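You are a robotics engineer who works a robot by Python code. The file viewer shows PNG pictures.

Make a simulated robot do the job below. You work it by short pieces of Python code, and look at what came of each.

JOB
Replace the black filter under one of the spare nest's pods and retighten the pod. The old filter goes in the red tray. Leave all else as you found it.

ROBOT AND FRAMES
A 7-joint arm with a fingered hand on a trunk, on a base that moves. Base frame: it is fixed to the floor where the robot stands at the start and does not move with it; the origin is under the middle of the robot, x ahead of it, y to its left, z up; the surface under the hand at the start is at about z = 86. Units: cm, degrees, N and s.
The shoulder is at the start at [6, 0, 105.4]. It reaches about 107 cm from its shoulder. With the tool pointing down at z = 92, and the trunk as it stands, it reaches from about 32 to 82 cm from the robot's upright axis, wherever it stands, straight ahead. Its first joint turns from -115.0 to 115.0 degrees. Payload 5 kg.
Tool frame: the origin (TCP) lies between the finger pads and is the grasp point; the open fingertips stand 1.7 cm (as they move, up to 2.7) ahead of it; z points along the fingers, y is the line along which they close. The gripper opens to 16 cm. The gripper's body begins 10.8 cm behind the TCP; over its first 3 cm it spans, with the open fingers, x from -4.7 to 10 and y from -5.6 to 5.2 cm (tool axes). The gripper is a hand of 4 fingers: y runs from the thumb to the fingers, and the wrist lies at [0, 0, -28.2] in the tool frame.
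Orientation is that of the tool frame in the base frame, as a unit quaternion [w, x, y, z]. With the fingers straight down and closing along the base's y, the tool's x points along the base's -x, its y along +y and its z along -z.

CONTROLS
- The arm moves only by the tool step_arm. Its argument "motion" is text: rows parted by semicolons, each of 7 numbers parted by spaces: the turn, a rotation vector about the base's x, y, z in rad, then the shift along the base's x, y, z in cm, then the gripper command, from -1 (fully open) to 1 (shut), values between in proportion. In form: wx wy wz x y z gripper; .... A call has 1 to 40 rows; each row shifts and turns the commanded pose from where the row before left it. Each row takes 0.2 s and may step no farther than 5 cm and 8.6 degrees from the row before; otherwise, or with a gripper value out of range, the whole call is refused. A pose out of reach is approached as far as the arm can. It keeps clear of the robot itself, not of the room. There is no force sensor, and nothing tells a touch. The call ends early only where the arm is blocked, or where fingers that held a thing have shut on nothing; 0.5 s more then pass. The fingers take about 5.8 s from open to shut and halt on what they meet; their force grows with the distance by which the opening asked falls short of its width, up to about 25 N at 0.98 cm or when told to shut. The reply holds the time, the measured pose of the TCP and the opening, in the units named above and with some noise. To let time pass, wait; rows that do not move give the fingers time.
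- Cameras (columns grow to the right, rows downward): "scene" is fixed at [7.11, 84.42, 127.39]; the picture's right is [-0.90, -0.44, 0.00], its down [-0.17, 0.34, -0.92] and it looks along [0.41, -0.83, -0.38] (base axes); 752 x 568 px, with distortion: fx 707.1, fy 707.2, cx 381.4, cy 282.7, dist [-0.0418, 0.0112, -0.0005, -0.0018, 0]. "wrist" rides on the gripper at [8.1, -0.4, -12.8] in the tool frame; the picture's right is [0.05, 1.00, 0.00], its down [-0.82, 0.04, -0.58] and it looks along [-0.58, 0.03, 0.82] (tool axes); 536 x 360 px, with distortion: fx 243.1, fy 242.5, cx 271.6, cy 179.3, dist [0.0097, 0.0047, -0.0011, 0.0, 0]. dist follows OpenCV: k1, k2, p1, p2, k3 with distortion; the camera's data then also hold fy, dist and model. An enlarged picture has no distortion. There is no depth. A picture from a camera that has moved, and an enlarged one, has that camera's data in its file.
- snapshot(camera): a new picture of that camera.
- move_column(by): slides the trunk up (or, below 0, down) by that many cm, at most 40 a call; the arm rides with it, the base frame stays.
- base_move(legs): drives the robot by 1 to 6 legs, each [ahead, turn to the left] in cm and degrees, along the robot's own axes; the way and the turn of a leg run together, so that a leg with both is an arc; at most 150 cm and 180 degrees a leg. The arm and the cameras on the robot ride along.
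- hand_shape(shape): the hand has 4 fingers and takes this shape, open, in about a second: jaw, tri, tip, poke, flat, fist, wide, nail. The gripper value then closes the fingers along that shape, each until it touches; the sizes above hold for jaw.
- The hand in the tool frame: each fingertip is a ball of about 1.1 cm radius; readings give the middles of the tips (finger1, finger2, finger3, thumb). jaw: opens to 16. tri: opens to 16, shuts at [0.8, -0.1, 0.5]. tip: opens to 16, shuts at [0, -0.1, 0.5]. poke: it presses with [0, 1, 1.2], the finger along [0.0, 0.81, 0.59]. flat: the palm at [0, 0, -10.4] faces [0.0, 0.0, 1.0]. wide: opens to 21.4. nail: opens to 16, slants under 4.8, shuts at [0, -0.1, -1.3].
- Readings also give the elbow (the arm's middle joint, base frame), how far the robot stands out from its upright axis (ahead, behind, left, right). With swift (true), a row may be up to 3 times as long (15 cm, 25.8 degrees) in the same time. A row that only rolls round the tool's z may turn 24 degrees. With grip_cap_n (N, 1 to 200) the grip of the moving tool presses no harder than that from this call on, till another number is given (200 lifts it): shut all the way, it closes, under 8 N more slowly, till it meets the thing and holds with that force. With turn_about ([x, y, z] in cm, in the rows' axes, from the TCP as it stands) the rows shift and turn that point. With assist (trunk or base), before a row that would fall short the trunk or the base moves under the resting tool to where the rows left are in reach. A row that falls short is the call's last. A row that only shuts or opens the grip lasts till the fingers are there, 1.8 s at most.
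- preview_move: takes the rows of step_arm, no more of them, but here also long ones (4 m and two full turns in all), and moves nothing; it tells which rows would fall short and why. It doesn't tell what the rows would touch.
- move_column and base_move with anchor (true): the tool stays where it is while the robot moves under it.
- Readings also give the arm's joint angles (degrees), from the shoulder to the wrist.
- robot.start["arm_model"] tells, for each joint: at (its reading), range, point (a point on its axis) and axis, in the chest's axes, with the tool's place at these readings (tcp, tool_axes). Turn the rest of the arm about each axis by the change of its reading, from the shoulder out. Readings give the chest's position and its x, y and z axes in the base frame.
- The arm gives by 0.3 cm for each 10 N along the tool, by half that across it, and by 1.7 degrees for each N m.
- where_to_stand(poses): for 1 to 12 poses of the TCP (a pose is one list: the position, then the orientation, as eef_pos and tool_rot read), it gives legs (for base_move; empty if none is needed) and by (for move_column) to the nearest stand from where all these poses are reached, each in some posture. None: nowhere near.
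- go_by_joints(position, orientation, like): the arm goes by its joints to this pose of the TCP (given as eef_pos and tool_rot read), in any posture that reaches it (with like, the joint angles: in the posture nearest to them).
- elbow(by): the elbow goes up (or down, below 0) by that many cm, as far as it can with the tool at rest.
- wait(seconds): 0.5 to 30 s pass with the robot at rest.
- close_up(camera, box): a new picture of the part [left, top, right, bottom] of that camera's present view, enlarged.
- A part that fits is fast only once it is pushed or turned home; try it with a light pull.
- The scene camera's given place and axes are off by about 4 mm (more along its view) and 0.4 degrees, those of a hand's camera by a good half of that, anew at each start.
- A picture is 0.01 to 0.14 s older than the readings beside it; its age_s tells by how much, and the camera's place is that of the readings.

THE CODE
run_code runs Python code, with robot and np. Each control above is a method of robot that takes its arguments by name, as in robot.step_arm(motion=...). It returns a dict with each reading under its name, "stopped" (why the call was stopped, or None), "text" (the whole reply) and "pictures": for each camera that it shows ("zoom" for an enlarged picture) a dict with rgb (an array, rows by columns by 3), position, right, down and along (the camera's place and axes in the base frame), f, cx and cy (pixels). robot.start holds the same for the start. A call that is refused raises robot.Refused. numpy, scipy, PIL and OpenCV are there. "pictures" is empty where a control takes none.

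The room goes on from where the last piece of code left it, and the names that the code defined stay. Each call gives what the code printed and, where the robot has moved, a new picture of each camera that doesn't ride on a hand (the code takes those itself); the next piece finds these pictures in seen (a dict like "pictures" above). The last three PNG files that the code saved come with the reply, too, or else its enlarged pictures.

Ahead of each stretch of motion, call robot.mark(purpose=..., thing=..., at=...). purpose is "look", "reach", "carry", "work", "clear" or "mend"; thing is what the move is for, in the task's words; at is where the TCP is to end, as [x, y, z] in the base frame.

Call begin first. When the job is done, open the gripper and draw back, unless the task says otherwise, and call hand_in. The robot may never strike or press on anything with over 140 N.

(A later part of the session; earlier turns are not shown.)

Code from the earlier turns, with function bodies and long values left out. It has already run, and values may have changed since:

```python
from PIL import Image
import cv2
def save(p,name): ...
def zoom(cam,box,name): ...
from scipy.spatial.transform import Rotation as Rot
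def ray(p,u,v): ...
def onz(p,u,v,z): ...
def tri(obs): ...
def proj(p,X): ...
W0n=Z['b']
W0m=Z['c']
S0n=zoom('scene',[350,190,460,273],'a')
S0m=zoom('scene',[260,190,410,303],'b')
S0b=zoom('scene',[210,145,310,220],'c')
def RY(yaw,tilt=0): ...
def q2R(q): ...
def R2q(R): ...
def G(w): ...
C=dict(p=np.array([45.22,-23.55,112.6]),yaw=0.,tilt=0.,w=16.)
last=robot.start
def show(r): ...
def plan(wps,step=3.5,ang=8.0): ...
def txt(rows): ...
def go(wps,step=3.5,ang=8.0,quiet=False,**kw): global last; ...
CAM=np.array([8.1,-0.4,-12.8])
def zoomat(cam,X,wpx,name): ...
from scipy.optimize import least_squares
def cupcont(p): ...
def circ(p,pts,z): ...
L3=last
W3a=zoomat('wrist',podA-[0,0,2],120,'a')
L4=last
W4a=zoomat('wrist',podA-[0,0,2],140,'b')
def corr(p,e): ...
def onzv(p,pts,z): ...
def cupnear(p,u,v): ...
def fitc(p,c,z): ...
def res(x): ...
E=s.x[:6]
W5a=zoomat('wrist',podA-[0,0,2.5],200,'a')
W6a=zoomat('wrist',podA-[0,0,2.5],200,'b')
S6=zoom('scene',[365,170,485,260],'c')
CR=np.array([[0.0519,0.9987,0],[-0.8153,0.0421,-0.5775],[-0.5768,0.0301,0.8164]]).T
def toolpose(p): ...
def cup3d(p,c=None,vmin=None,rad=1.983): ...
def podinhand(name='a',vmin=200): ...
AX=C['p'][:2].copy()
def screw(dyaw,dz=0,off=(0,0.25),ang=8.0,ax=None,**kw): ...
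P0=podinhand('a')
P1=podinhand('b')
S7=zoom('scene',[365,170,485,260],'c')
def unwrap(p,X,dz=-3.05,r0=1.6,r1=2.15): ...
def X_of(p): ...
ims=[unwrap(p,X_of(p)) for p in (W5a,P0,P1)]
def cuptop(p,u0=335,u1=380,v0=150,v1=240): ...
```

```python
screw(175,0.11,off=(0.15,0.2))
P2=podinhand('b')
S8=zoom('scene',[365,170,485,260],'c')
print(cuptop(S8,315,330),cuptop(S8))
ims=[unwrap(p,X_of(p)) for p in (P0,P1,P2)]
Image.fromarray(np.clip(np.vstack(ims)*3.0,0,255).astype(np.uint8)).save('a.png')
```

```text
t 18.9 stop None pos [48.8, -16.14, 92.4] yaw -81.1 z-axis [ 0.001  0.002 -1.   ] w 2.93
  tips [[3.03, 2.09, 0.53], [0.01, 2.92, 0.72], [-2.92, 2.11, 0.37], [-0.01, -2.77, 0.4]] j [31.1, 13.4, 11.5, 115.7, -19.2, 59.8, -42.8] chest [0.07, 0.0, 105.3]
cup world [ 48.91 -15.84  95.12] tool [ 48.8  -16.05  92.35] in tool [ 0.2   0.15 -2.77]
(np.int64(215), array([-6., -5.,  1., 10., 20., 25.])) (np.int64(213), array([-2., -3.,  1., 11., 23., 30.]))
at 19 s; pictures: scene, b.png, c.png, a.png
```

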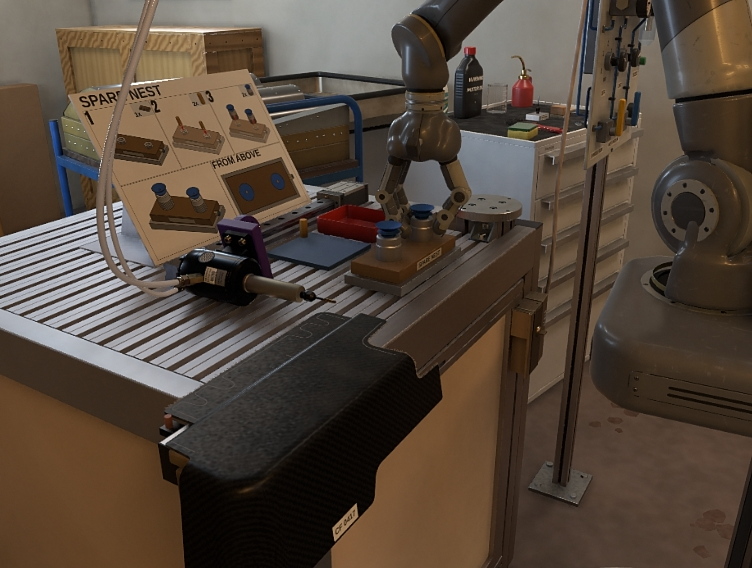

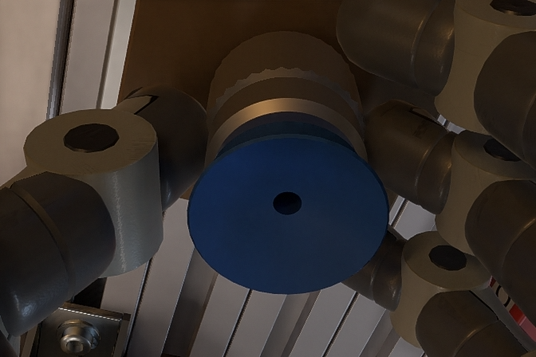

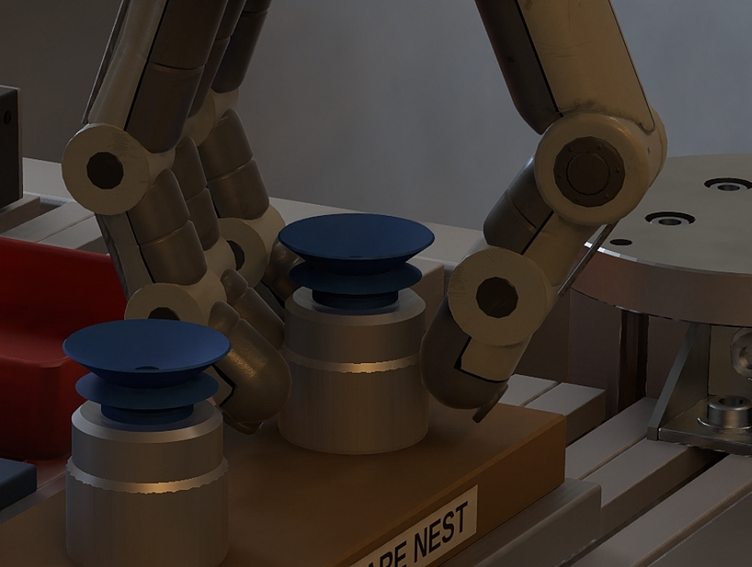

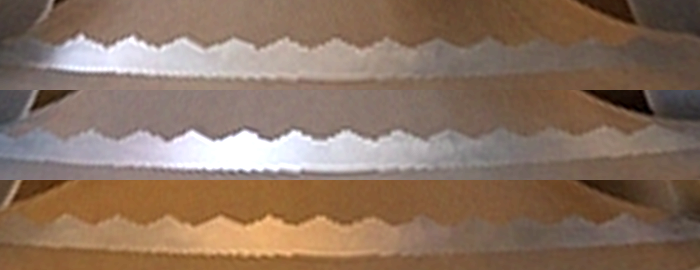

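```python
robot.mark(purpose='work',thing='unscrew the pod over the black filter',at=[48.93,-16.02,92.1])
go([dict(p=C['p']-[0,0,0.2]),dict(w=0,n=2)])
P3=podinhand('b')
screw(35,0.0,off=(0.15,0.2))
P4=podinhand('b')
S9=zoom('scene',[365,170,485,260],'c')
print(cuptop(S9,315,330),cuptop(S9))
ims=[unwrap(p,X_of(p)) for p in (P2,P3,P4)]
Image.fromarray(np.clip(np.vstack(ims)*3.0,0,255).astype(np.uint8)).save('a.png')
```

```text
t 19.9 stop None pos [48.71, -16.07, 92.27] yaw -81.1 z-axis [ 0.003  0.003 -1.   ] w 2.56
  tips [[3.06, 1.23, 0.28], [0.05, 3.01, 0.74], [-2.89, 1.3, 0.25], [0.01, -2.46, 0.44]] j [31.1, 13.4, 11.5, 116.0, -19.0, 59.4, -42.8] chest [-0.01, 0.01, 105.32]
cup world [ 48.83 -15.87  95.24] tool [ 48.58 -16.11  92.36] in tool [ 0.21  0.3  -2.87]
t 21.2 stop None pos [48.83, -16.4, 92.12] yaw -46.4 z-axis [ 0.006 -0.002 -1.   ] w 2.55
  tips [[3.06, 1.23, 0.28], [0.05, 3.01, 0.74], [-2.89, 1.3, 0.25], [0.01, -2.46, 0.44]] j [34.9, 13.6, 15.7, 116.0, -20.6, 59.2, -76.0] chest [0.0, -0.02, 105.32]
cup world [ 48.65 -15.88  95.19] tool [ 48.6  -16.26  92.25] in tool [ 0.23  0.31 -2.94]
(np.int64(215), array([-5., -1.,  8., 19., 28., 32.])) (np.int64(213), array([-2., -1.,  6., 19., 31., 35.]))
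at 21 s; pictures: scene, b.png, c.png, a.png
```

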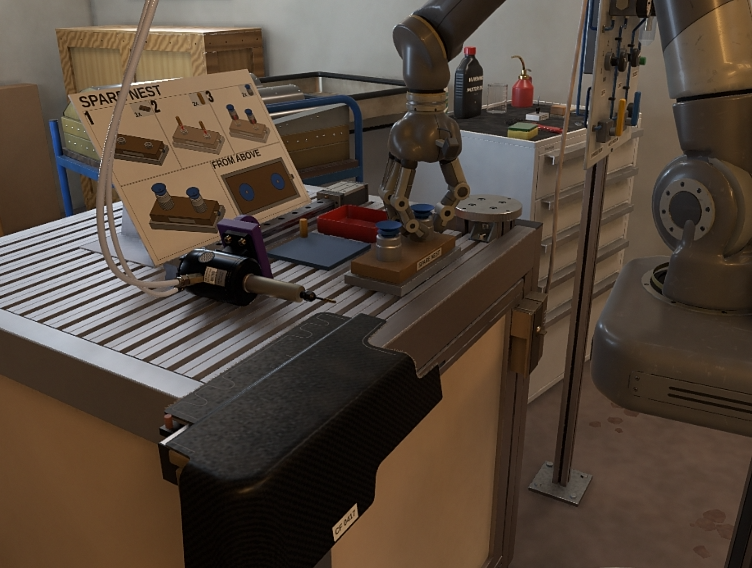

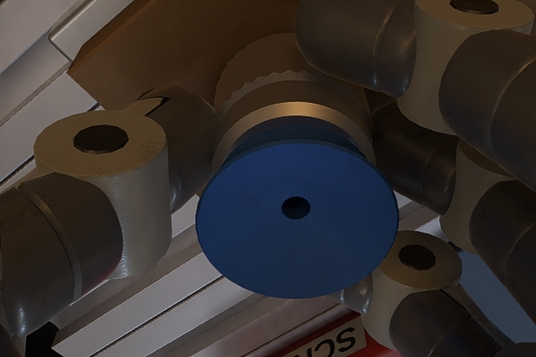

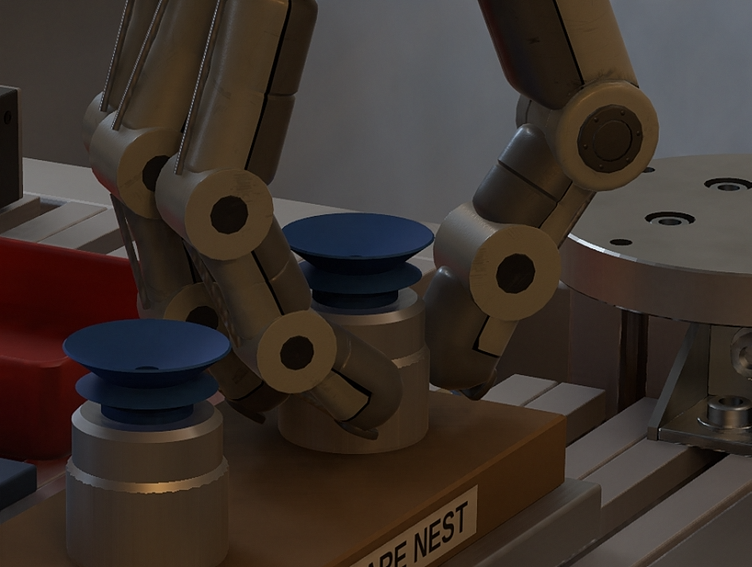

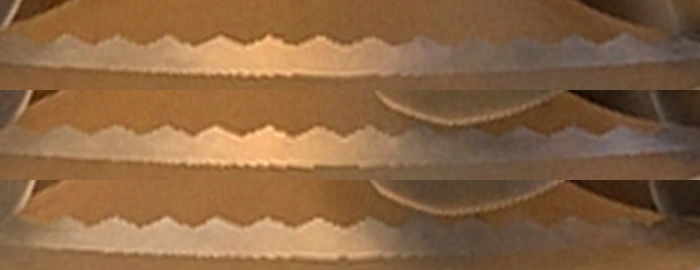

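```python
print([l for l in last['text'].split('\n') if 'allow' in l])
screw(104,0.06,off=(0.2,0.3))
TURN=139
print([l for l in last['text'].split('\n') if 'allow' in l])
P5=podinhand('b')
S10=zoom('scene',[365,170,485,260],'c')
print(cuptop(S10,315,330),cuptop(S10))
ims=[unwrap(p,X_of(p)) for p in (P3,P4,P5)]
Image.fromarray(np.clip(np.vstack(ims)*3.0,0,255).astype(np.uint8)).save('a.png')
```

```text
["joints allow a turn about the tool's z of: [260.0, -100.0]"]
t 24.3 stop None pos [49.46, -16.12, 92.33] yaw 57.9 z-axis [-0.004  0.003 -1.   ] w 2.55
  tips [[3.06, 1.23, 0.28], [-0.05, 3.02, 0.6], [-2.89, 1.3, 0.25], [0.01, -2.46, 0.44]] j [53.6, 17.2, 38.0, 114.6, -29.8, 61.6, -173.4] chest [0.03, -0.01, 105.3]
["joints allow a turn about the tool's z of: [360.0, 0.0]"]
cup world [ 48.84 -16.2   95.16] tool [ 49.26 -16.17  92.23] in tool [ 0.25  0.35 -2.93]
(np.int64(150), array([], dtype=float64)) (np.int64(150), array([], dtype=float64))
at 24 s; pictures: scene, b.png, c.png, a.png
```

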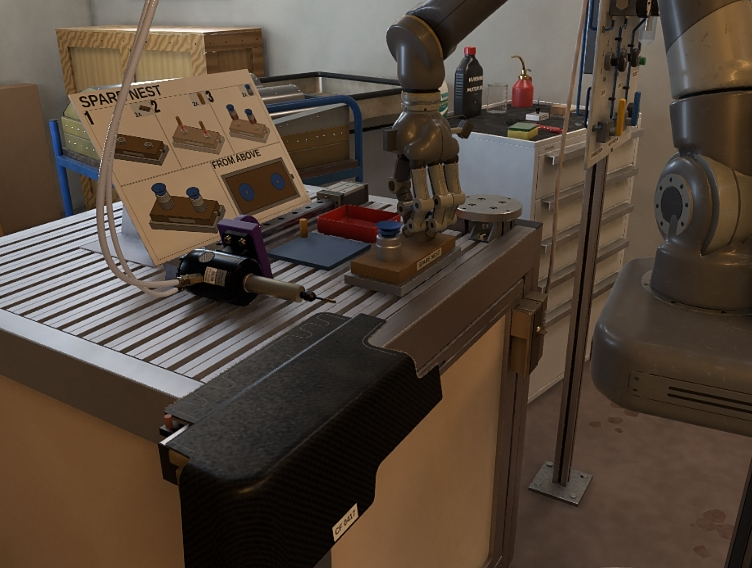

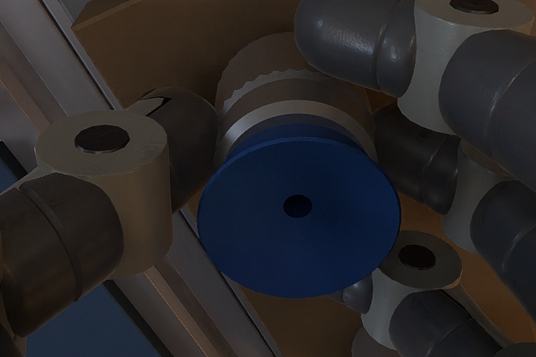

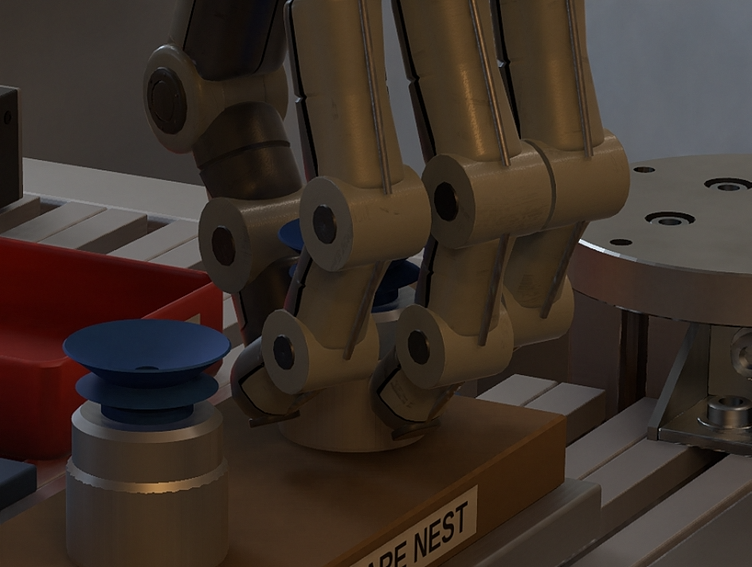

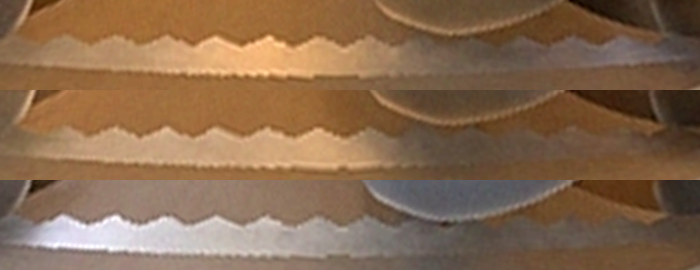

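```python
robot.mark(purpose='work',thing='unscrew the pod: new grip after winding the wrist back',at=[48.93,-16.02,92.1])
go([dict(w=5.8),dict(p=np.r_[AX,92.0]),dict(yaw=C['yaw']-345,ang=23.5)])
P6=podinhand('a')
go([dict(w=0,n=2)])
P7=podinhand('b')
print(C)
try:
    print(robot.preview_move(motion='0 0 0.3 0 0 0.01 1; 0 0 0.3 0 0 0.01 1',turn_about=[0.2,0.2,0])['text'])
except Exception as e: print(e)
```

```text
t 29.3 stop None pos [48.89, -15.93, 92.09] yaw 72.8 z-axis [ 0.001  0.006 -1.   ] w 5.71
  tips [[3.0, 3.89, 0.62], [0.01, 3.94, 0.71], [-3.0, 3.93, 0.71], [-0.05, -4.15, 0.49]] j [10.3, 13.7, -11.3, 115.9, -12.1, 59.3, 157.6] chest [-0.17, 0.01, 105.53]
cup world [ 48.84 -16.03  95.36] tool [ 48.79 -15.78  92.25] in tool [ 0.21 -0.13 -3.11]
t 32.2 stop None pos [49.24, -15.98, 92.08] yaw 73.1 z-axis [ 0.002  0.004 -1.   ] w 2.03
  tips [[3.03, 0.0, 0.19], [0.02, 2.88, 0.7], [-3.01, -0.44, 0.14], [-0.04, -2.81, 0.3]] j [10.4, 14.0, -11.2, 115.5, -12.2, 59.5, 157.3] chest [0.01, 0.05, 105.42]
cup world [ 48.96 -16.1   95.32] tool [ 49.13 -15.95  92.19] in tool [ 0.19  0.13 -3.13]
{'p': array([ 48.93, -16.02,  92.  ]), 'yaw': -287.0, 'tilt': 0, 'w': 0}
every row is in reach
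fingertips at the last pose, as now bent (base frame): [[50.0, -18.9, 91.9], [46.3, -16.9, 91.4], [48.7, -13.0, 92.0], [51.8, -15.2, 91.8]]
at 32 s; pictures: scene, a.png, b.png
```

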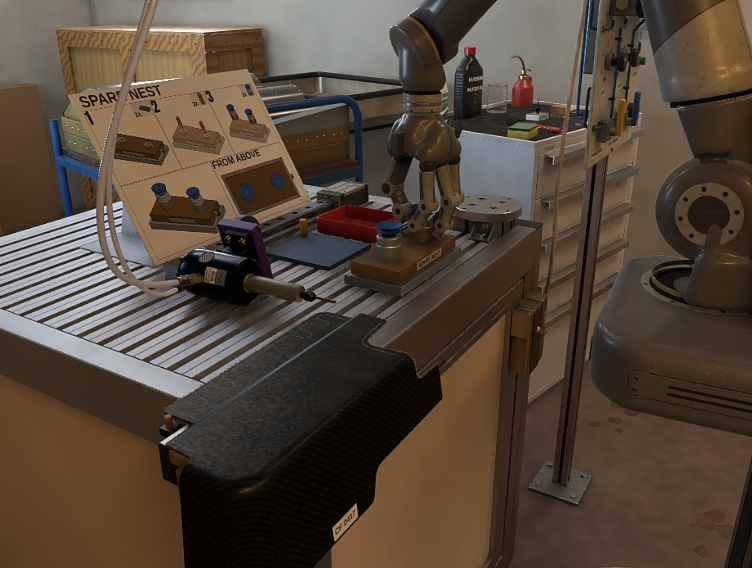

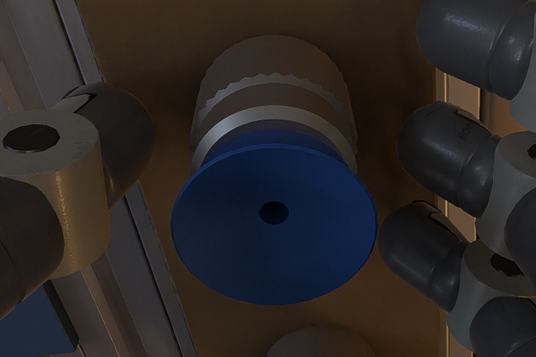

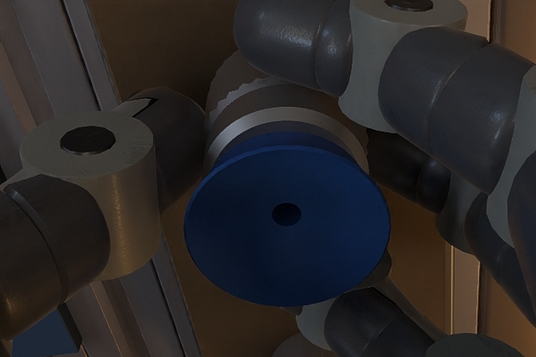

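```python
AX=AX+[0.04,-0.08]
robot.mark(purpose='work',thing='unscrew the pod over the black filter',at=[48.97,-16.1,92.4])
screw(32,0.12,off=(0.18,0.13))
Sa=zoom('scene',[365,170,485,260],'a');print(cuptop(Sa))
screw(176,0.14,off=(0.18,0.13))
TURN+=208
P8=podinhand('b')
S11=zoom('scene',[365,170,485,260],'c')
print(TURN,cuptop(S11,315,330),cuptop(S11))
```

```text
t 33.4 stop None pos [49.11, -15.85, 92.23] yaw 104.7 z-axis [ 0.    -0.003 -1.   ] w 1.85
  tips [[3.03, 0.0, 0.19], [0.02, 2.88, 0.7], [-2.93, -0.62, 0.14], [0.05, -2.72, 0.29]] j [13.5, 13.8, -7.4, 115.5, -13.9, 59.4, 127.4] chest [-0.02, 0.07, 105.42]
(np.int64(210), array([ 1.,  0.,  2.,  8., 19., 28.]))
t 38.1 stop None pos [48.73, -16.19, 92.24] yaw -79.1 z-axis [ 0.  0. -1.] w 1.6
  tips [[2.93, -0.23, 0.29], [0.02, 2.88, 0.7], [-3.04, -0.84, 0.08], [0.06, -2.55, 0.36]] j [35.2, 13.8, 16.2, 115.8, -20.8, 59.7, -43.4] chest [-0.07, -0.03, 105.31]
cup world [ 48.85 -15.87  95.34] tool [ 48.68 -16.17  92.26] in tool [ 0.27  0.22 -3.08]
347 (np.int64(210), array([-24., -19.,  -6.,   9.,  19.,  23.])) (np.int64(208), array([-9., -7.,  1., 13., 24., 28.]))
at 38 s; pictures: scene, a.png, b.png, c.png
```

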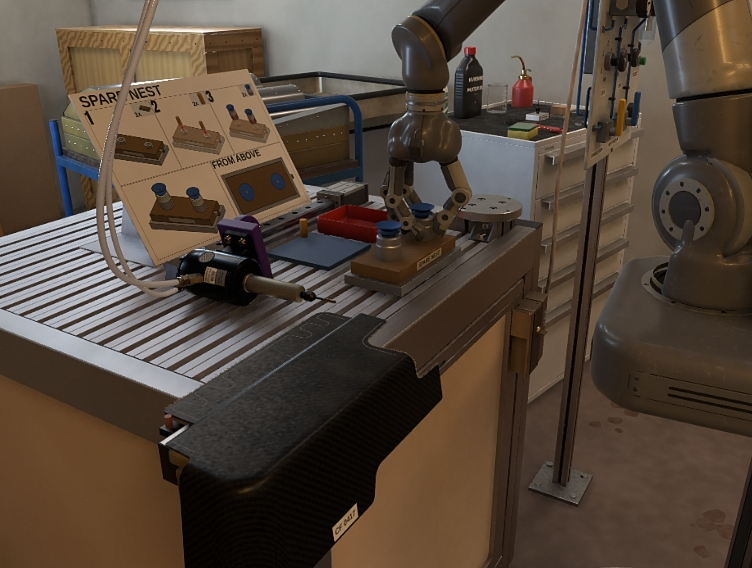

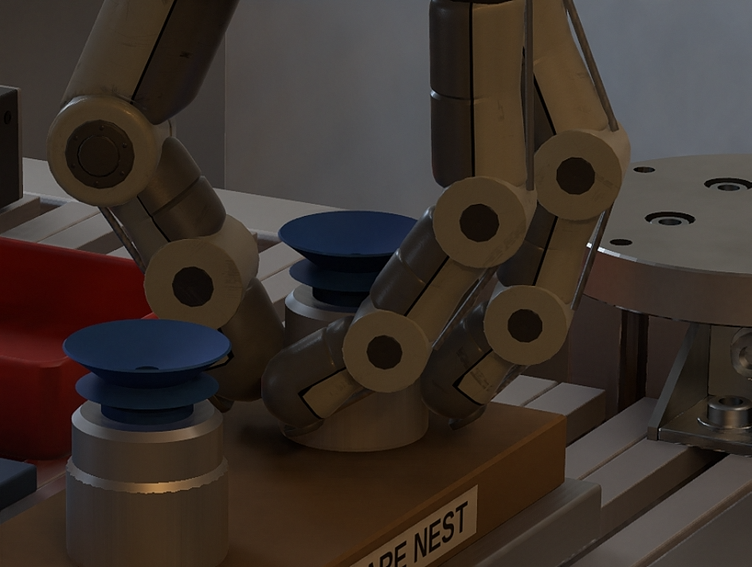

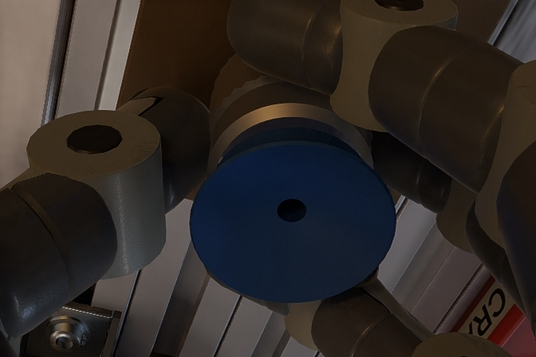

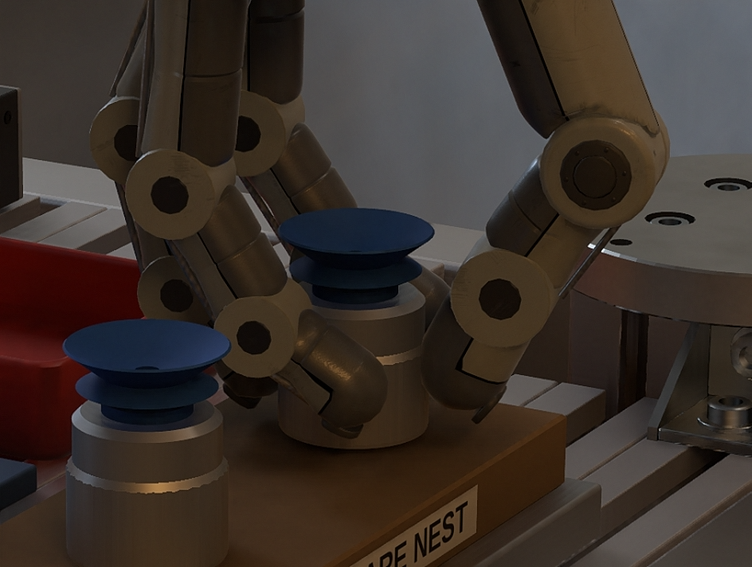

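```python
screw(128,0.3,off=(0.22,0.2))
TURN+=128
P9=podinhand('b')
S12=zoom('scene',[365,170,485,260],'c')
print(TURN,C)
```

```text
t 41.7 stop None pos [49.35, -16.06, 92.52] yaw 49.1 z-axis [-0.002  0.004 -1.   ] w 1.37
  tips [[3.02, -0.28, 0.33], [0.0, 2.98, 0.75], [-3.0, -0.91, 0.14], [0.06, -2.55, 0.36]] j [52.4, 16.6, 36.3, 114.9, -28.6, 61.4, -165.4] chest [0.05, -0.11, 105.36]
cup world [ 48.89 -15.99  95.44] tool [ 49.21 -15.98  92.46] in tool [ 0.22  0.26 -2.98]
475 {'p': array([ 49.2652749, -16.0651757,  92.56     ]), 'yaw': 49.0, 'tilt': 0, 'w': 0}
at 42 s; pictures: scene, b.png, c.png
```

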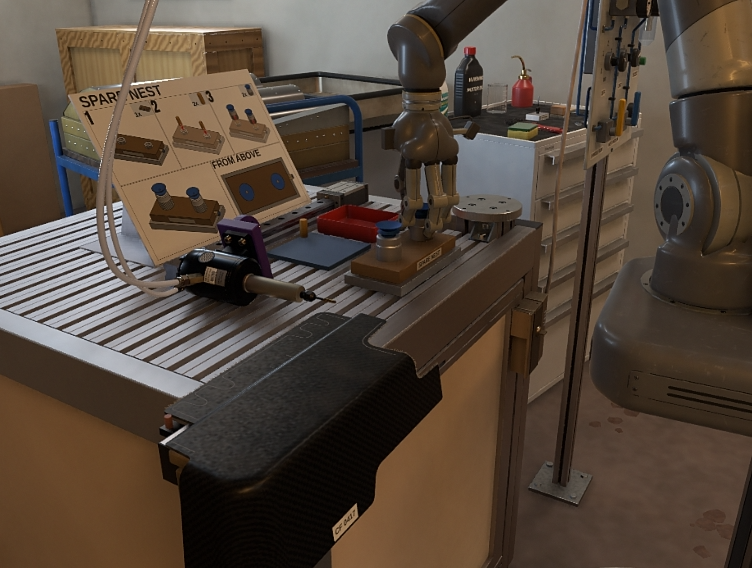

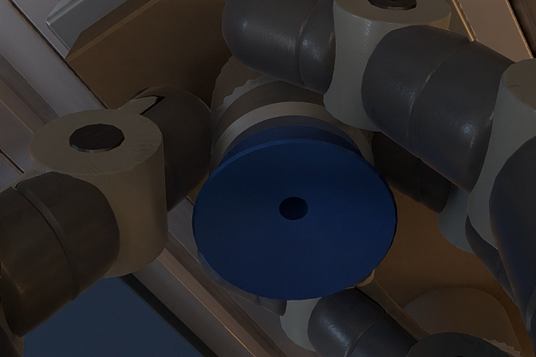

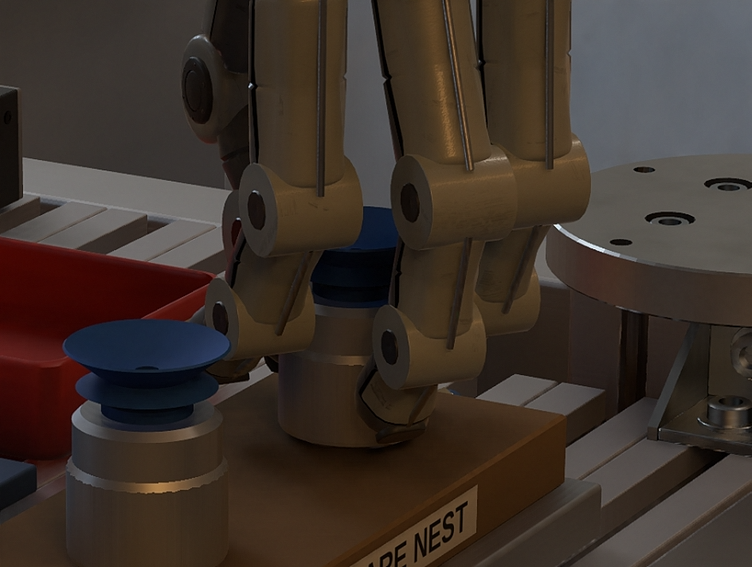

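```python
robot.mark(purpose='work',thing='unscrew the pod over the black filter',at=[48.97,-16.1,92.5])
go([dict(w=5.8),dict(p=np.r_[AX,92.0]),dict(yaw=-288,ang=23.5),dict(w=0,n=2)])
P10=podinhand('a')
screw(208,0.35,off=(0.15,0.15))
TURN+=208
P11=podinhand('b')
S13=zoom('scene',[365,170,485,260],'c')
print(TURN,cuptop(S13),213-TURN/347*5.1)
```

```text
t 49.5 stop None pos [49.18, -16.15, 92.21] yaw 72.2 z-axis [ 0.001  0.006 -1.   ] w 1.95
  tips [[2.99, -0.18, 0.14], [0.0, 2.86, 0.68], [-2.96, -0.18, 0.12], [0.04, -2.61, 0.37]] j [10.7, 13.9, -11.1, 115.3, -12.3, 59.8, 158.0] chest [0.06, -0.04, 105.37]
cup world [ 48.91 -16.11  95.43] tool [ 49.13 -16.08  92.24] in tool [ 0.08  0.2  -3.19]
t 55.1 stop None pos [48.67, -16.09, 92.36] yaw -80.3 z-axis [-0.     0.006 -1.   ] w 1.64
  tips [[3.02, -0.25, 0.07], [0.08, 2.96, 0.67], [-2.99, -0.22, 0.1], [-0.02, -2.52, 0.37]] j [35.7, 13.7, 16.6, 115.9, -20.6, 59.9, -42.4] chest [-0.03, 0.05, 105.35]
cup world [ 48.71 -15.97  95.44] tool [ 48.41 -16.15  92.3 ] in tool [ 0.15  0.32 -3.14]
683 (np.int64(203), array([-3., -1.,  6., 17., 26., 29.])) 202.96167146974062
at 55 s; pictures: scene, a.png, b.png, c.png
```

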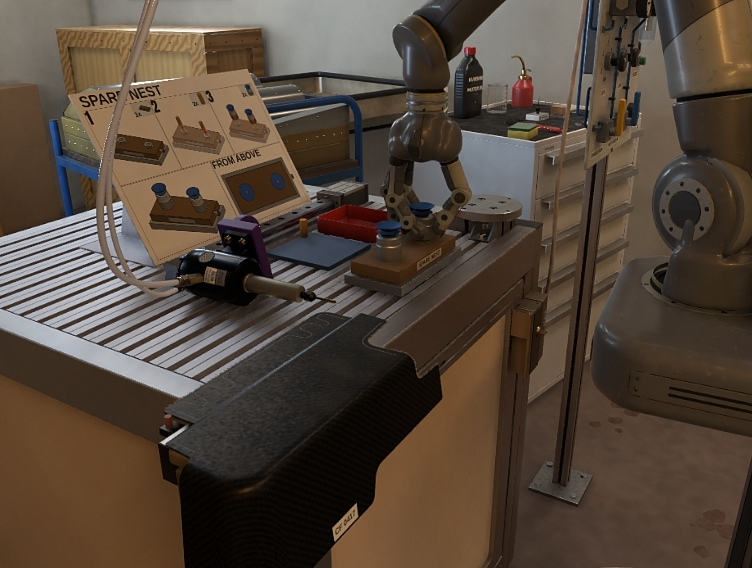

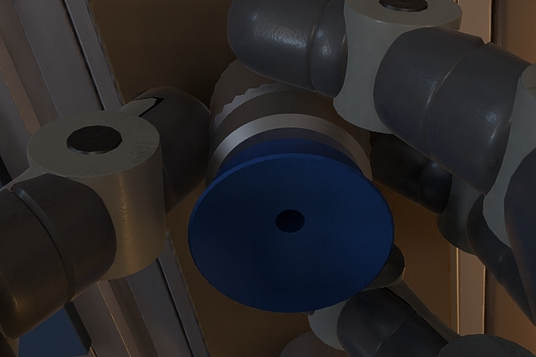

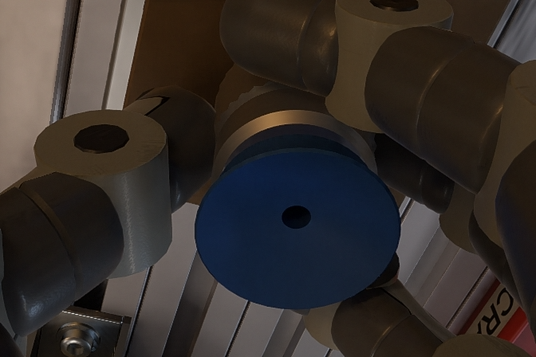

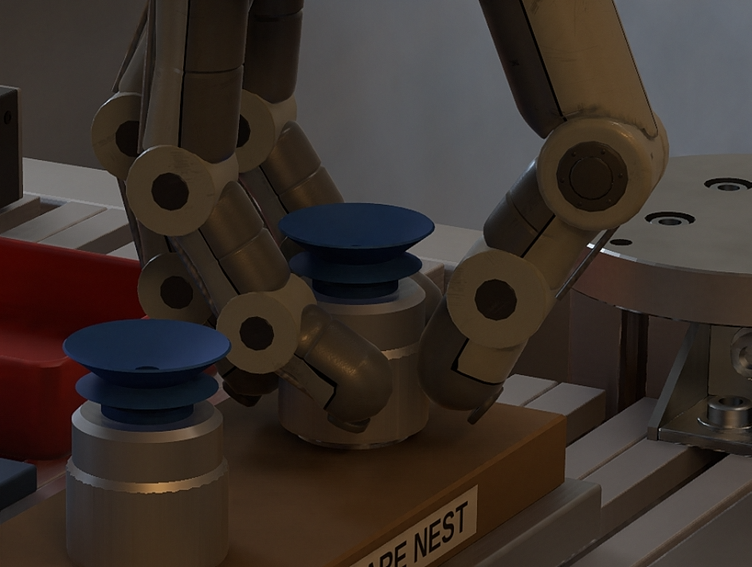

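```python
screw(128,0.25,off=(0.15,0.25))
TURN+=128
P12=podinhand('b')
S14=zoom('scene',[365,170,485,260],'c')
print(TURN,cuptop(S14,366,385),213-TURN/347*5.1,C)
```

```text
t 58.7 stop None pos [49.3, -16.32, 92.46] yaw 47.6 z-axis [-0.005  0.002 -1.   ] w 1.48
  tips [[3.0, -0.37, -0.02], [0.08, 2.96, 0.67], [-2.99, -0.38, 0.13], [-0.02, -2.52, 0.37]] j [51.8, 16.5, 35.5, 114.7, -28.6, 61.7, -164.4] chest [0.1, 0.0, 105.36]
cup world [ 48.96 -16.15  95.46] tool [ 49.27 -16.3   92.38] in tool [ 0.1   0.34 -3.08]
811 (np.int64(202), array([-6., -3.,  3., 10., 14., 16.])) 201.08040345821325 {'p': array([ 49.2561558 , -16.15581093,  92.6       ]), 'yaw': 48.0, 'tilt': 0, 'w': 0}
at 59 s; pictures: scene, b.png, c.png
```

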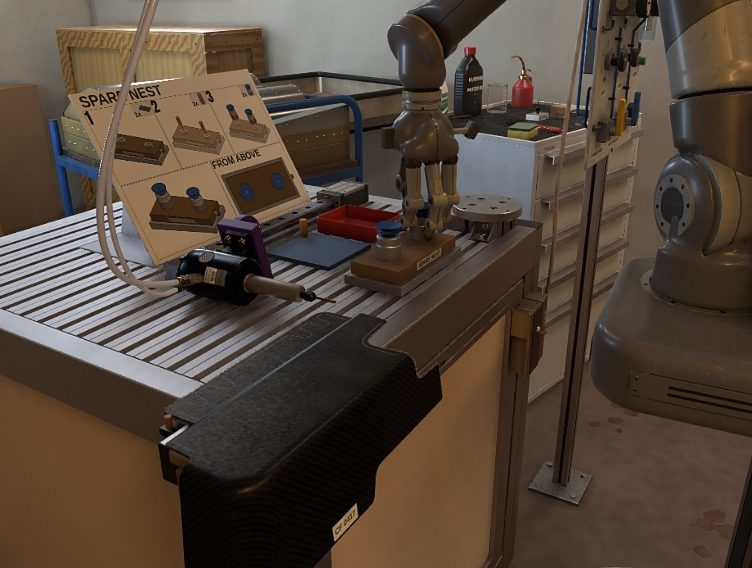

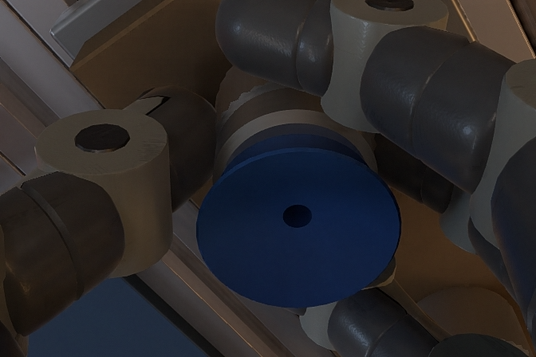

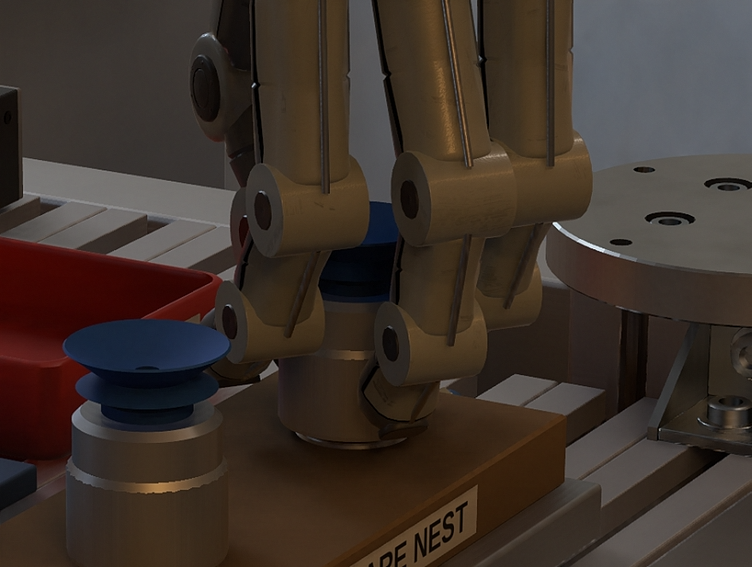

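```python
robot.mark(purpose='work',thing='unscrew the pod over the black filter',at=[48.97,-16.1,92.7])
go([dict(w=5.8),dict(p=np.r_[AX,92.1]),dict(yaw=-288,ang=23.5),dict(w=0,n=2)])
P10=podinhand('a')
screw(208,0.42,off=(0.12,0.2))
TURN+=208
P11=podinhand('b')
S13=zoom('scene',[365,170,485,260],'c')
print(TURN,cuptop(S13),213-TURN/347*5.1)
```

```text
t 66.7 stop None pos [49.34, -16.08, 92.3] yaw 71.8 z-axis [-0.003  0.    -1.   ] w 2.0
  tips [[2.96, -0.29, 0.11], [0.08, 2.96, 0.67], [-3.0, -0.19, 0.14], [-0.05, -2.46, 0.37]] j [7.9, 14.2, -14.0, 115.2, -11.7, 59.9, 157.9] chest [0.14, 0.02, 105.41]
cup world [ 48.9  -16.17  95.52] tool [ 49.21 -16.1   92.21] in tool [ 0.17  0.27 -3.31]
t 72.2 stop None pos [48.63, -16.15, 92.37] yaw -80.2 z-axis [ 0.  0. -1.] w 1.73
  tips [[2.98, -0.35, 0.09], [0.08, 2.96, 0.67], [-3.0, -0.19, 0.14], [-0.05, -2.49, 0.33]] j [32.6, 13.3, 13.3, 115.9, -20.1, 60.0, -43.1] chest [0.08, 0.01, 105.37]
cup world [ 48.85 -15.84  95.64] tool [ 48.56 -16.07  92.44] in tool [ 0.18  0.32 -3.2 ]
1019 (np.int64(197), array([-2., -2.,  1., 10., 20., 27.])) 198.02334293948127
at 72 s; pictures: scene, a.png, b.png, c.png
```

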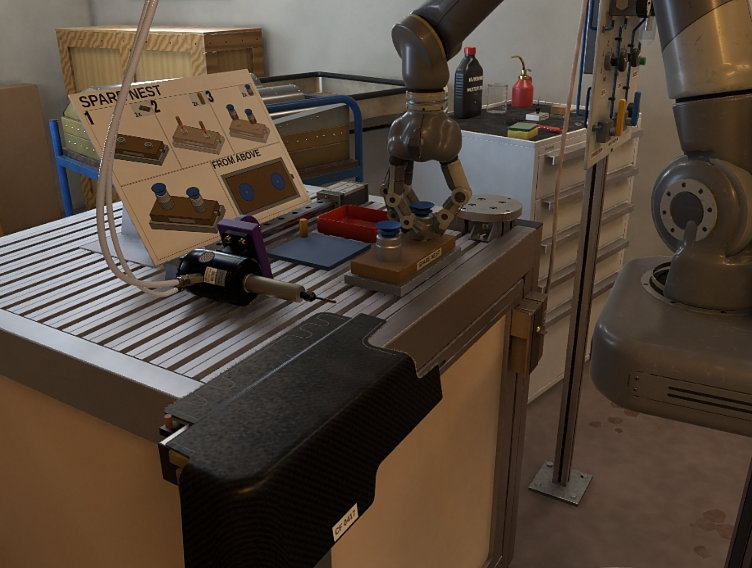

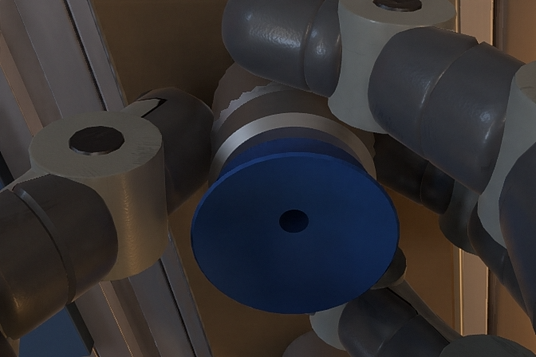

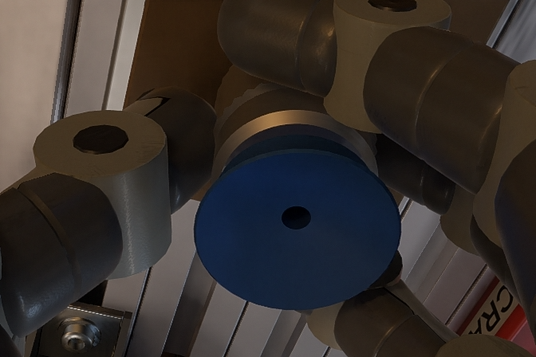

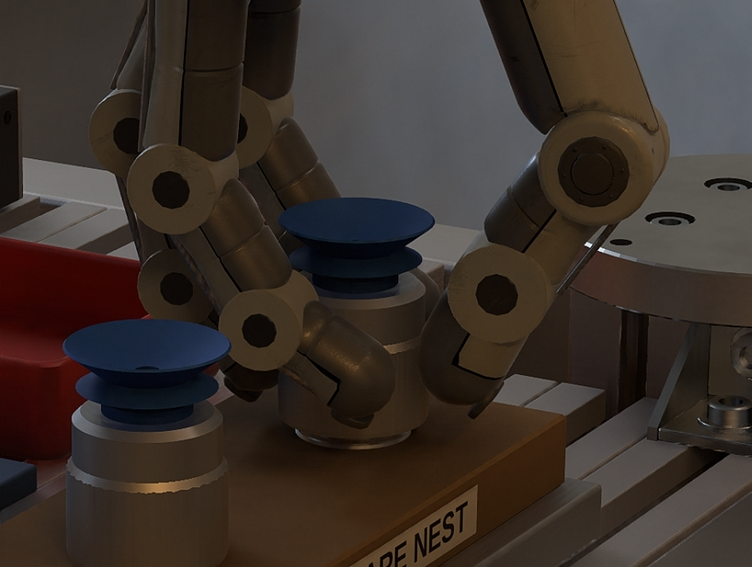

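```python
screw(128,0.35,off=(0.15,0.25))
TURN+=128
P12=podinhand('b')
S14=zoom('scene',[365,170,485,260],'c')
print(TURN,cuptop(S14,366,385),213-TURN/347*5.2,C)
```

```text
t 75.7 stop None pos [49.19, -16.03, 93.05] yaw 48.2 z-axis [ 0.001  0.003 -1.   ] w 1.6
  tips [[2.98, -0.35, 0.09], [-0.07, 3.25, 0.67], [-3.0, -0.22, 0.09], [0.06, -2.27, 0.3]] j [49.3, 15.1, 32.5, 114.7, -26.7, 61.7, -166.4] chest [0.06, 0.05, 105.39]
cup world [ 48.55 -15.61  96.28] tool [ 49.11 -16.01  93.08] in tool [ 0.07  0.67 -3.2 ]
1147 (np.int64(172), array([-4.,  2.,  8., 11., 12., 12.])) 195.8115273775216 {'p': array([ 49.2561558 , -16.15581093,  92.87      ]), 'yaw': 48.0, 'tilt': 0, 'w': 0}
at 76 s; pictures: scene, b.png, c.png
```

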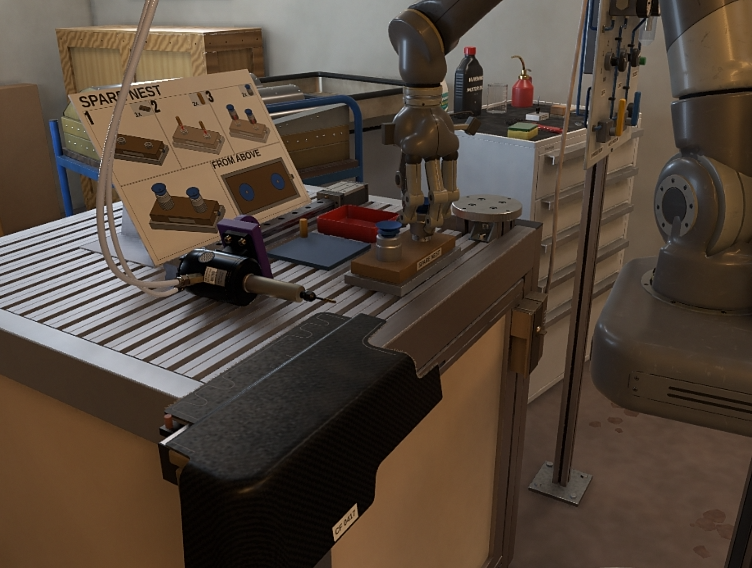

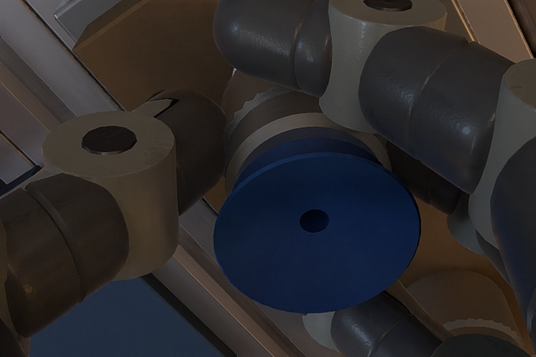

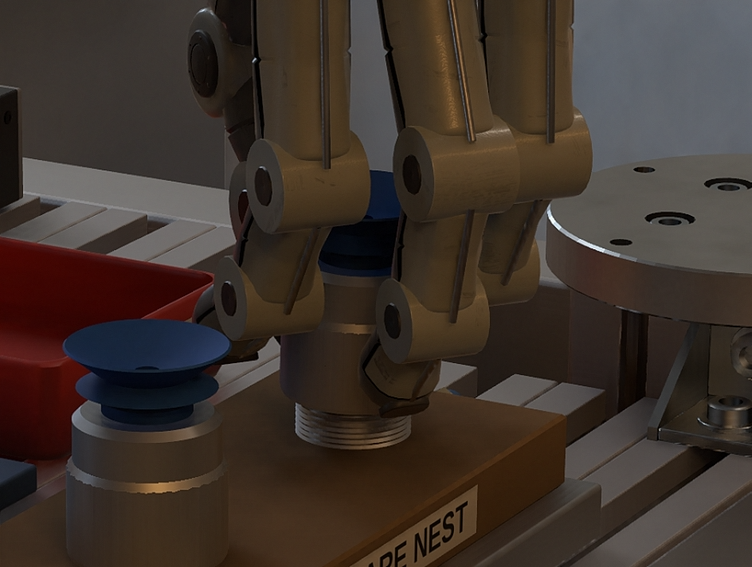

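```python
robot.mark(purpose='carry',thing='pod, to the blue mat',at=[63.5,-9.5,89.1])
go([dict(p=C['p']+[0,0,1.5],step=0.75),dict(p=C['p']+[0,0,5.0],step=1.75)])
P13=podinhand('b')
W7=robot.snapshot(camera='wrist')['pictures']['wrist'];save(W7,'a.png')
S15=zoom('scene',[365,170,485,260],'c')
```

```text
t 76.9 stop None pos [49.3, -16.14, 98.03] yaw 48.0 z-axis [ 0.004 -0.    -1.   ] w 1.6
  tips [[2.95, -0.51, 0.11], [-0.07, 3.25, 0.67], [-3.0, -0.22, 0.09], [0.06, -2.27, 0.3]] j [50.2, 11.1, 32.9, 111.2, -26.1, 69.8, -171.5] chest [0.08, 0.03, 105.38]
cup world [ 45.17 -20.92 110.87] tool [ 49.2  -16.09  98.06] in tool [  6.24  -0.29 -12.84]
at 77 s; pictures: scene, b.png, a.png, c.png
```

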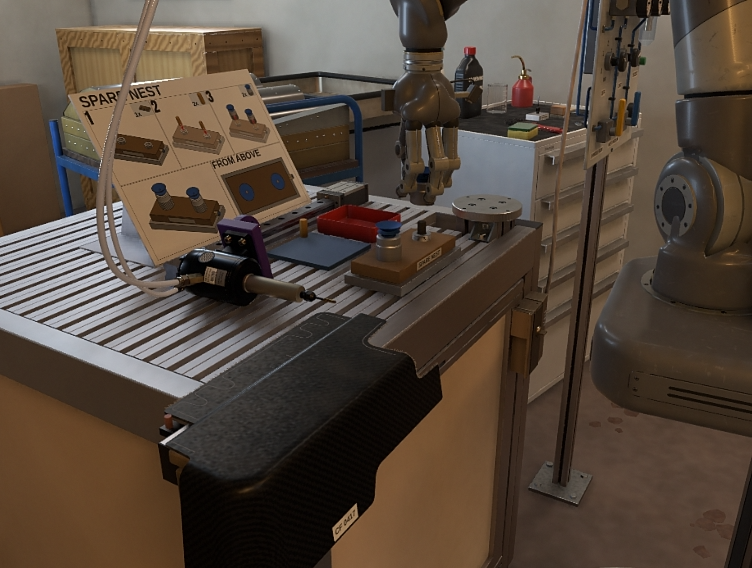

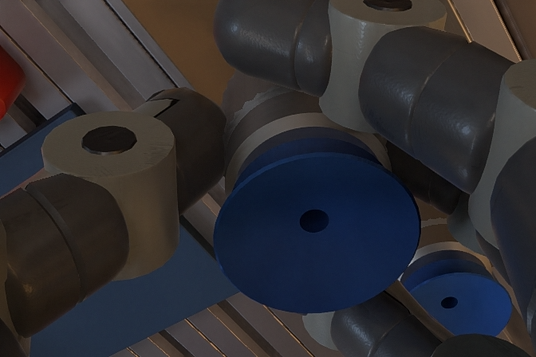

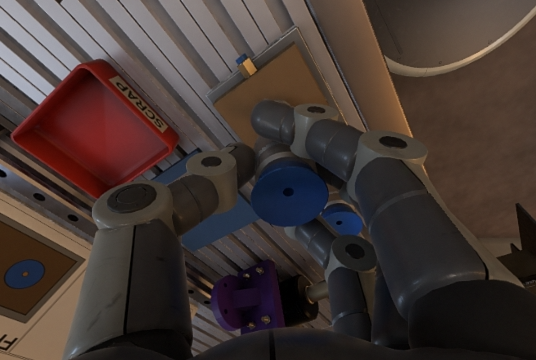

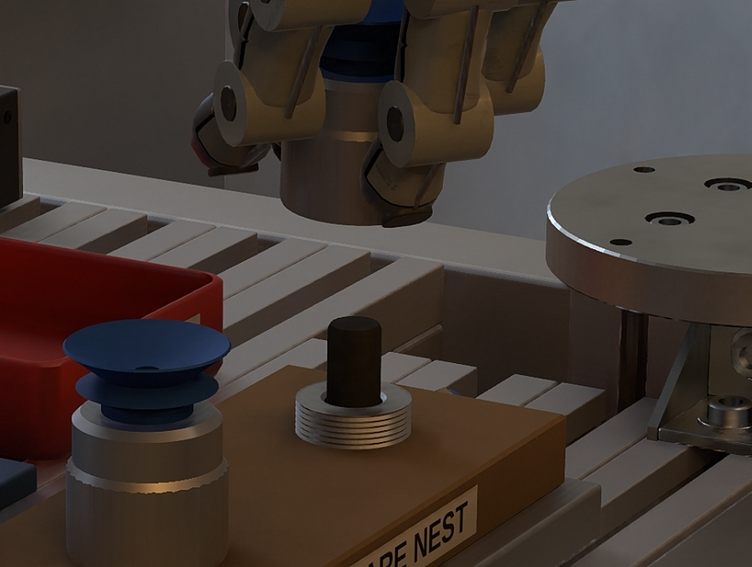

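```python
W0=dict(W7);W0.update({k:W0n[k] for k in ('position','right','down','along')})
S=seen['scene']
print('purple',tri([(S,259,224),(W7,272,260)]),tri([(S,248,214),(W7,213,302)]))
print('board low corner -y',tri([(S,303,197),(W0,212,240)]))
print('board pod dots',tri([(S0b,510,275),(W0,236,270)]),tri([(S0b,277,355),(W0,277,273)]))
for (u,v) in [(65,318),(131,324),(197,331),(262,337),(327,344),(391,350)]:
    print(onz(W0m,u,v,88).round(1),onz(W0m,u,v,89).round(1))
for (u,v) in [(301,63),(239,88),(174,115),(106,143),(33,172)]:
    print(onz(S0m,u,v,88).round(1),onz(S0m,u,v,89).round(1),onz(S0m,u,v,90).round(1))
# scene camera offset against the arm's frame, from the pods
podA=np.array([48.93,-16.02,95.22]);podB=np.array([49.87,-5.62,95.22])
print(proj(S0n,podA),proj(S0n,podB),'seen (492,119) (263.5,237)')
Wc=corr(W0m,E)
for nm,a,b in [('ftop',(217,148),(301,283)),('fbot',(221,235),(296,245)),('mat',(555,271),(289,60)),('mat',(345,387),(524,90))]:
    print(nm,tri([(S0m,*a),(Wc,*b)]))
```

```text
purple (array([65.27,  1.37, 92.16]), [3.98, 3.98]) (array([71.89, -1.53, 94.21]), [1.02, 1.02])
board low corner -y (array([ 83.39, -35.62,  87.28]), [0.82, 0.82])
board pod dots (array([ 85.91, -29.53,  92.39]), [0.06, 0.06]) (array([ 86.6 , -20.2 ,  92.39]), [0.04, 0.04])
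[ 77.4 -29.3  88. ] [ 76.3 -29.2  89. ]
[ 77.7 -25.2  88. ] [ 76.6 -25.2  89. ]
[ 78.1 -21.1  88. ] [ 77.  -21.2  89. ]
[ 78.5 -17.   88. ] [ 77.4 -17.2  89. ]
[ 78.9 -12.8  88. ] [ 77.8 -13.1  89. ]
[79.2 -8.6 88. ] [78.1 -9.  89. ]
[ 78.5 -33.1  88. ] [ 76.7 -30.1  89. ] [ 74.8 -27.2  90. ]
[ 78.8 -29.   88. ] [ 77.  -26.2  89. ] [ 75.2 -23.3  90. ]
[ 79.2 -24.9  88. ] [ 77.3 -22.1  89. ] [ 75.5 -19.3  90. ]
[ 79.5 -20.7  88. ] [ 77.7 -18.   89. ] [ 75.8 -15.4  90. ]
[ 79.9 -16.6  88. ] [ 78.1 -14.   89. ] [ 76.2 -11.5  90. ]
[[500.8698293  124.20527755]] [[272.7243264  242.03133998]] seen (492,119) (263.5,237)
ftop (array([ 71.54, -15.85,  90.3 ]), [0.04, 0.04])
fbot (array([ 71.52, -15.8 ,  87.13]), [0.06, 0.06])
mat (array([ 59.16, -17.67,  87.03]), [0.08, 0.08])
mat (array([60.29, -5.16, 86.99]), [0.0, 0.0])
at 77 s; pictures: none, as the robot has not moved
```

```python
PM=np.array([62.7,-12.0,0])-RY(20).apply([0.1,0.45,0])
wps=[dict(p=[56,-14.3,97.3],yaw=32),dict(p=[61,PM[1]-0.3,94.5],yaw=22),dict(p=[PM[0],PM[1],91],yaw=20),dict(p=[PM[0],PM[1],89.5],step=1.5),dict(p=[PM[0],PM[1],88.95],step=0.3)]
print(robot.preview_move(motion=txt(plan(wps)[0]))['text'])
robot.mark(purpose='carry',thing='pod, to the blue mat',at=[PM[0],PM[1],88.95])
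go(wps)
zoom('wrist',[171,109,371,243],'b')
W8=robot.snapshot(camera='wrist')['pictures']['wrist'];save(W8,'a.png')
S16=zoom('scene',[280,190,400,280],'c')
```

```text
every row is in reach
fingertips at the last pose, as now bent (base frame): [[60.3, -13.8, 89.1], [61.9, -9.3, 88.5], [65.9, -11.5, 89.1], [63.8, -14.4, 88.9]]
t 79.2 stop None pos [62.93, -12.36, 88.96] yaw 19.8 z-axis [ 0.002  0.    -1.   ] w 1.52
  tips [[2.95, -0.51, 0.11], [0.05, 3.09, 0.71], [-3.03, -0.43, 0.12], [0.01, -2.3, 0.38]] j [32.7, 34.4, 27.9, 93.0, -36.6, 67.0, -127.1] chest [0.01, 0.09, 105.44]
at 79 s; pictures: scene, b.png, a.png, c.png
```

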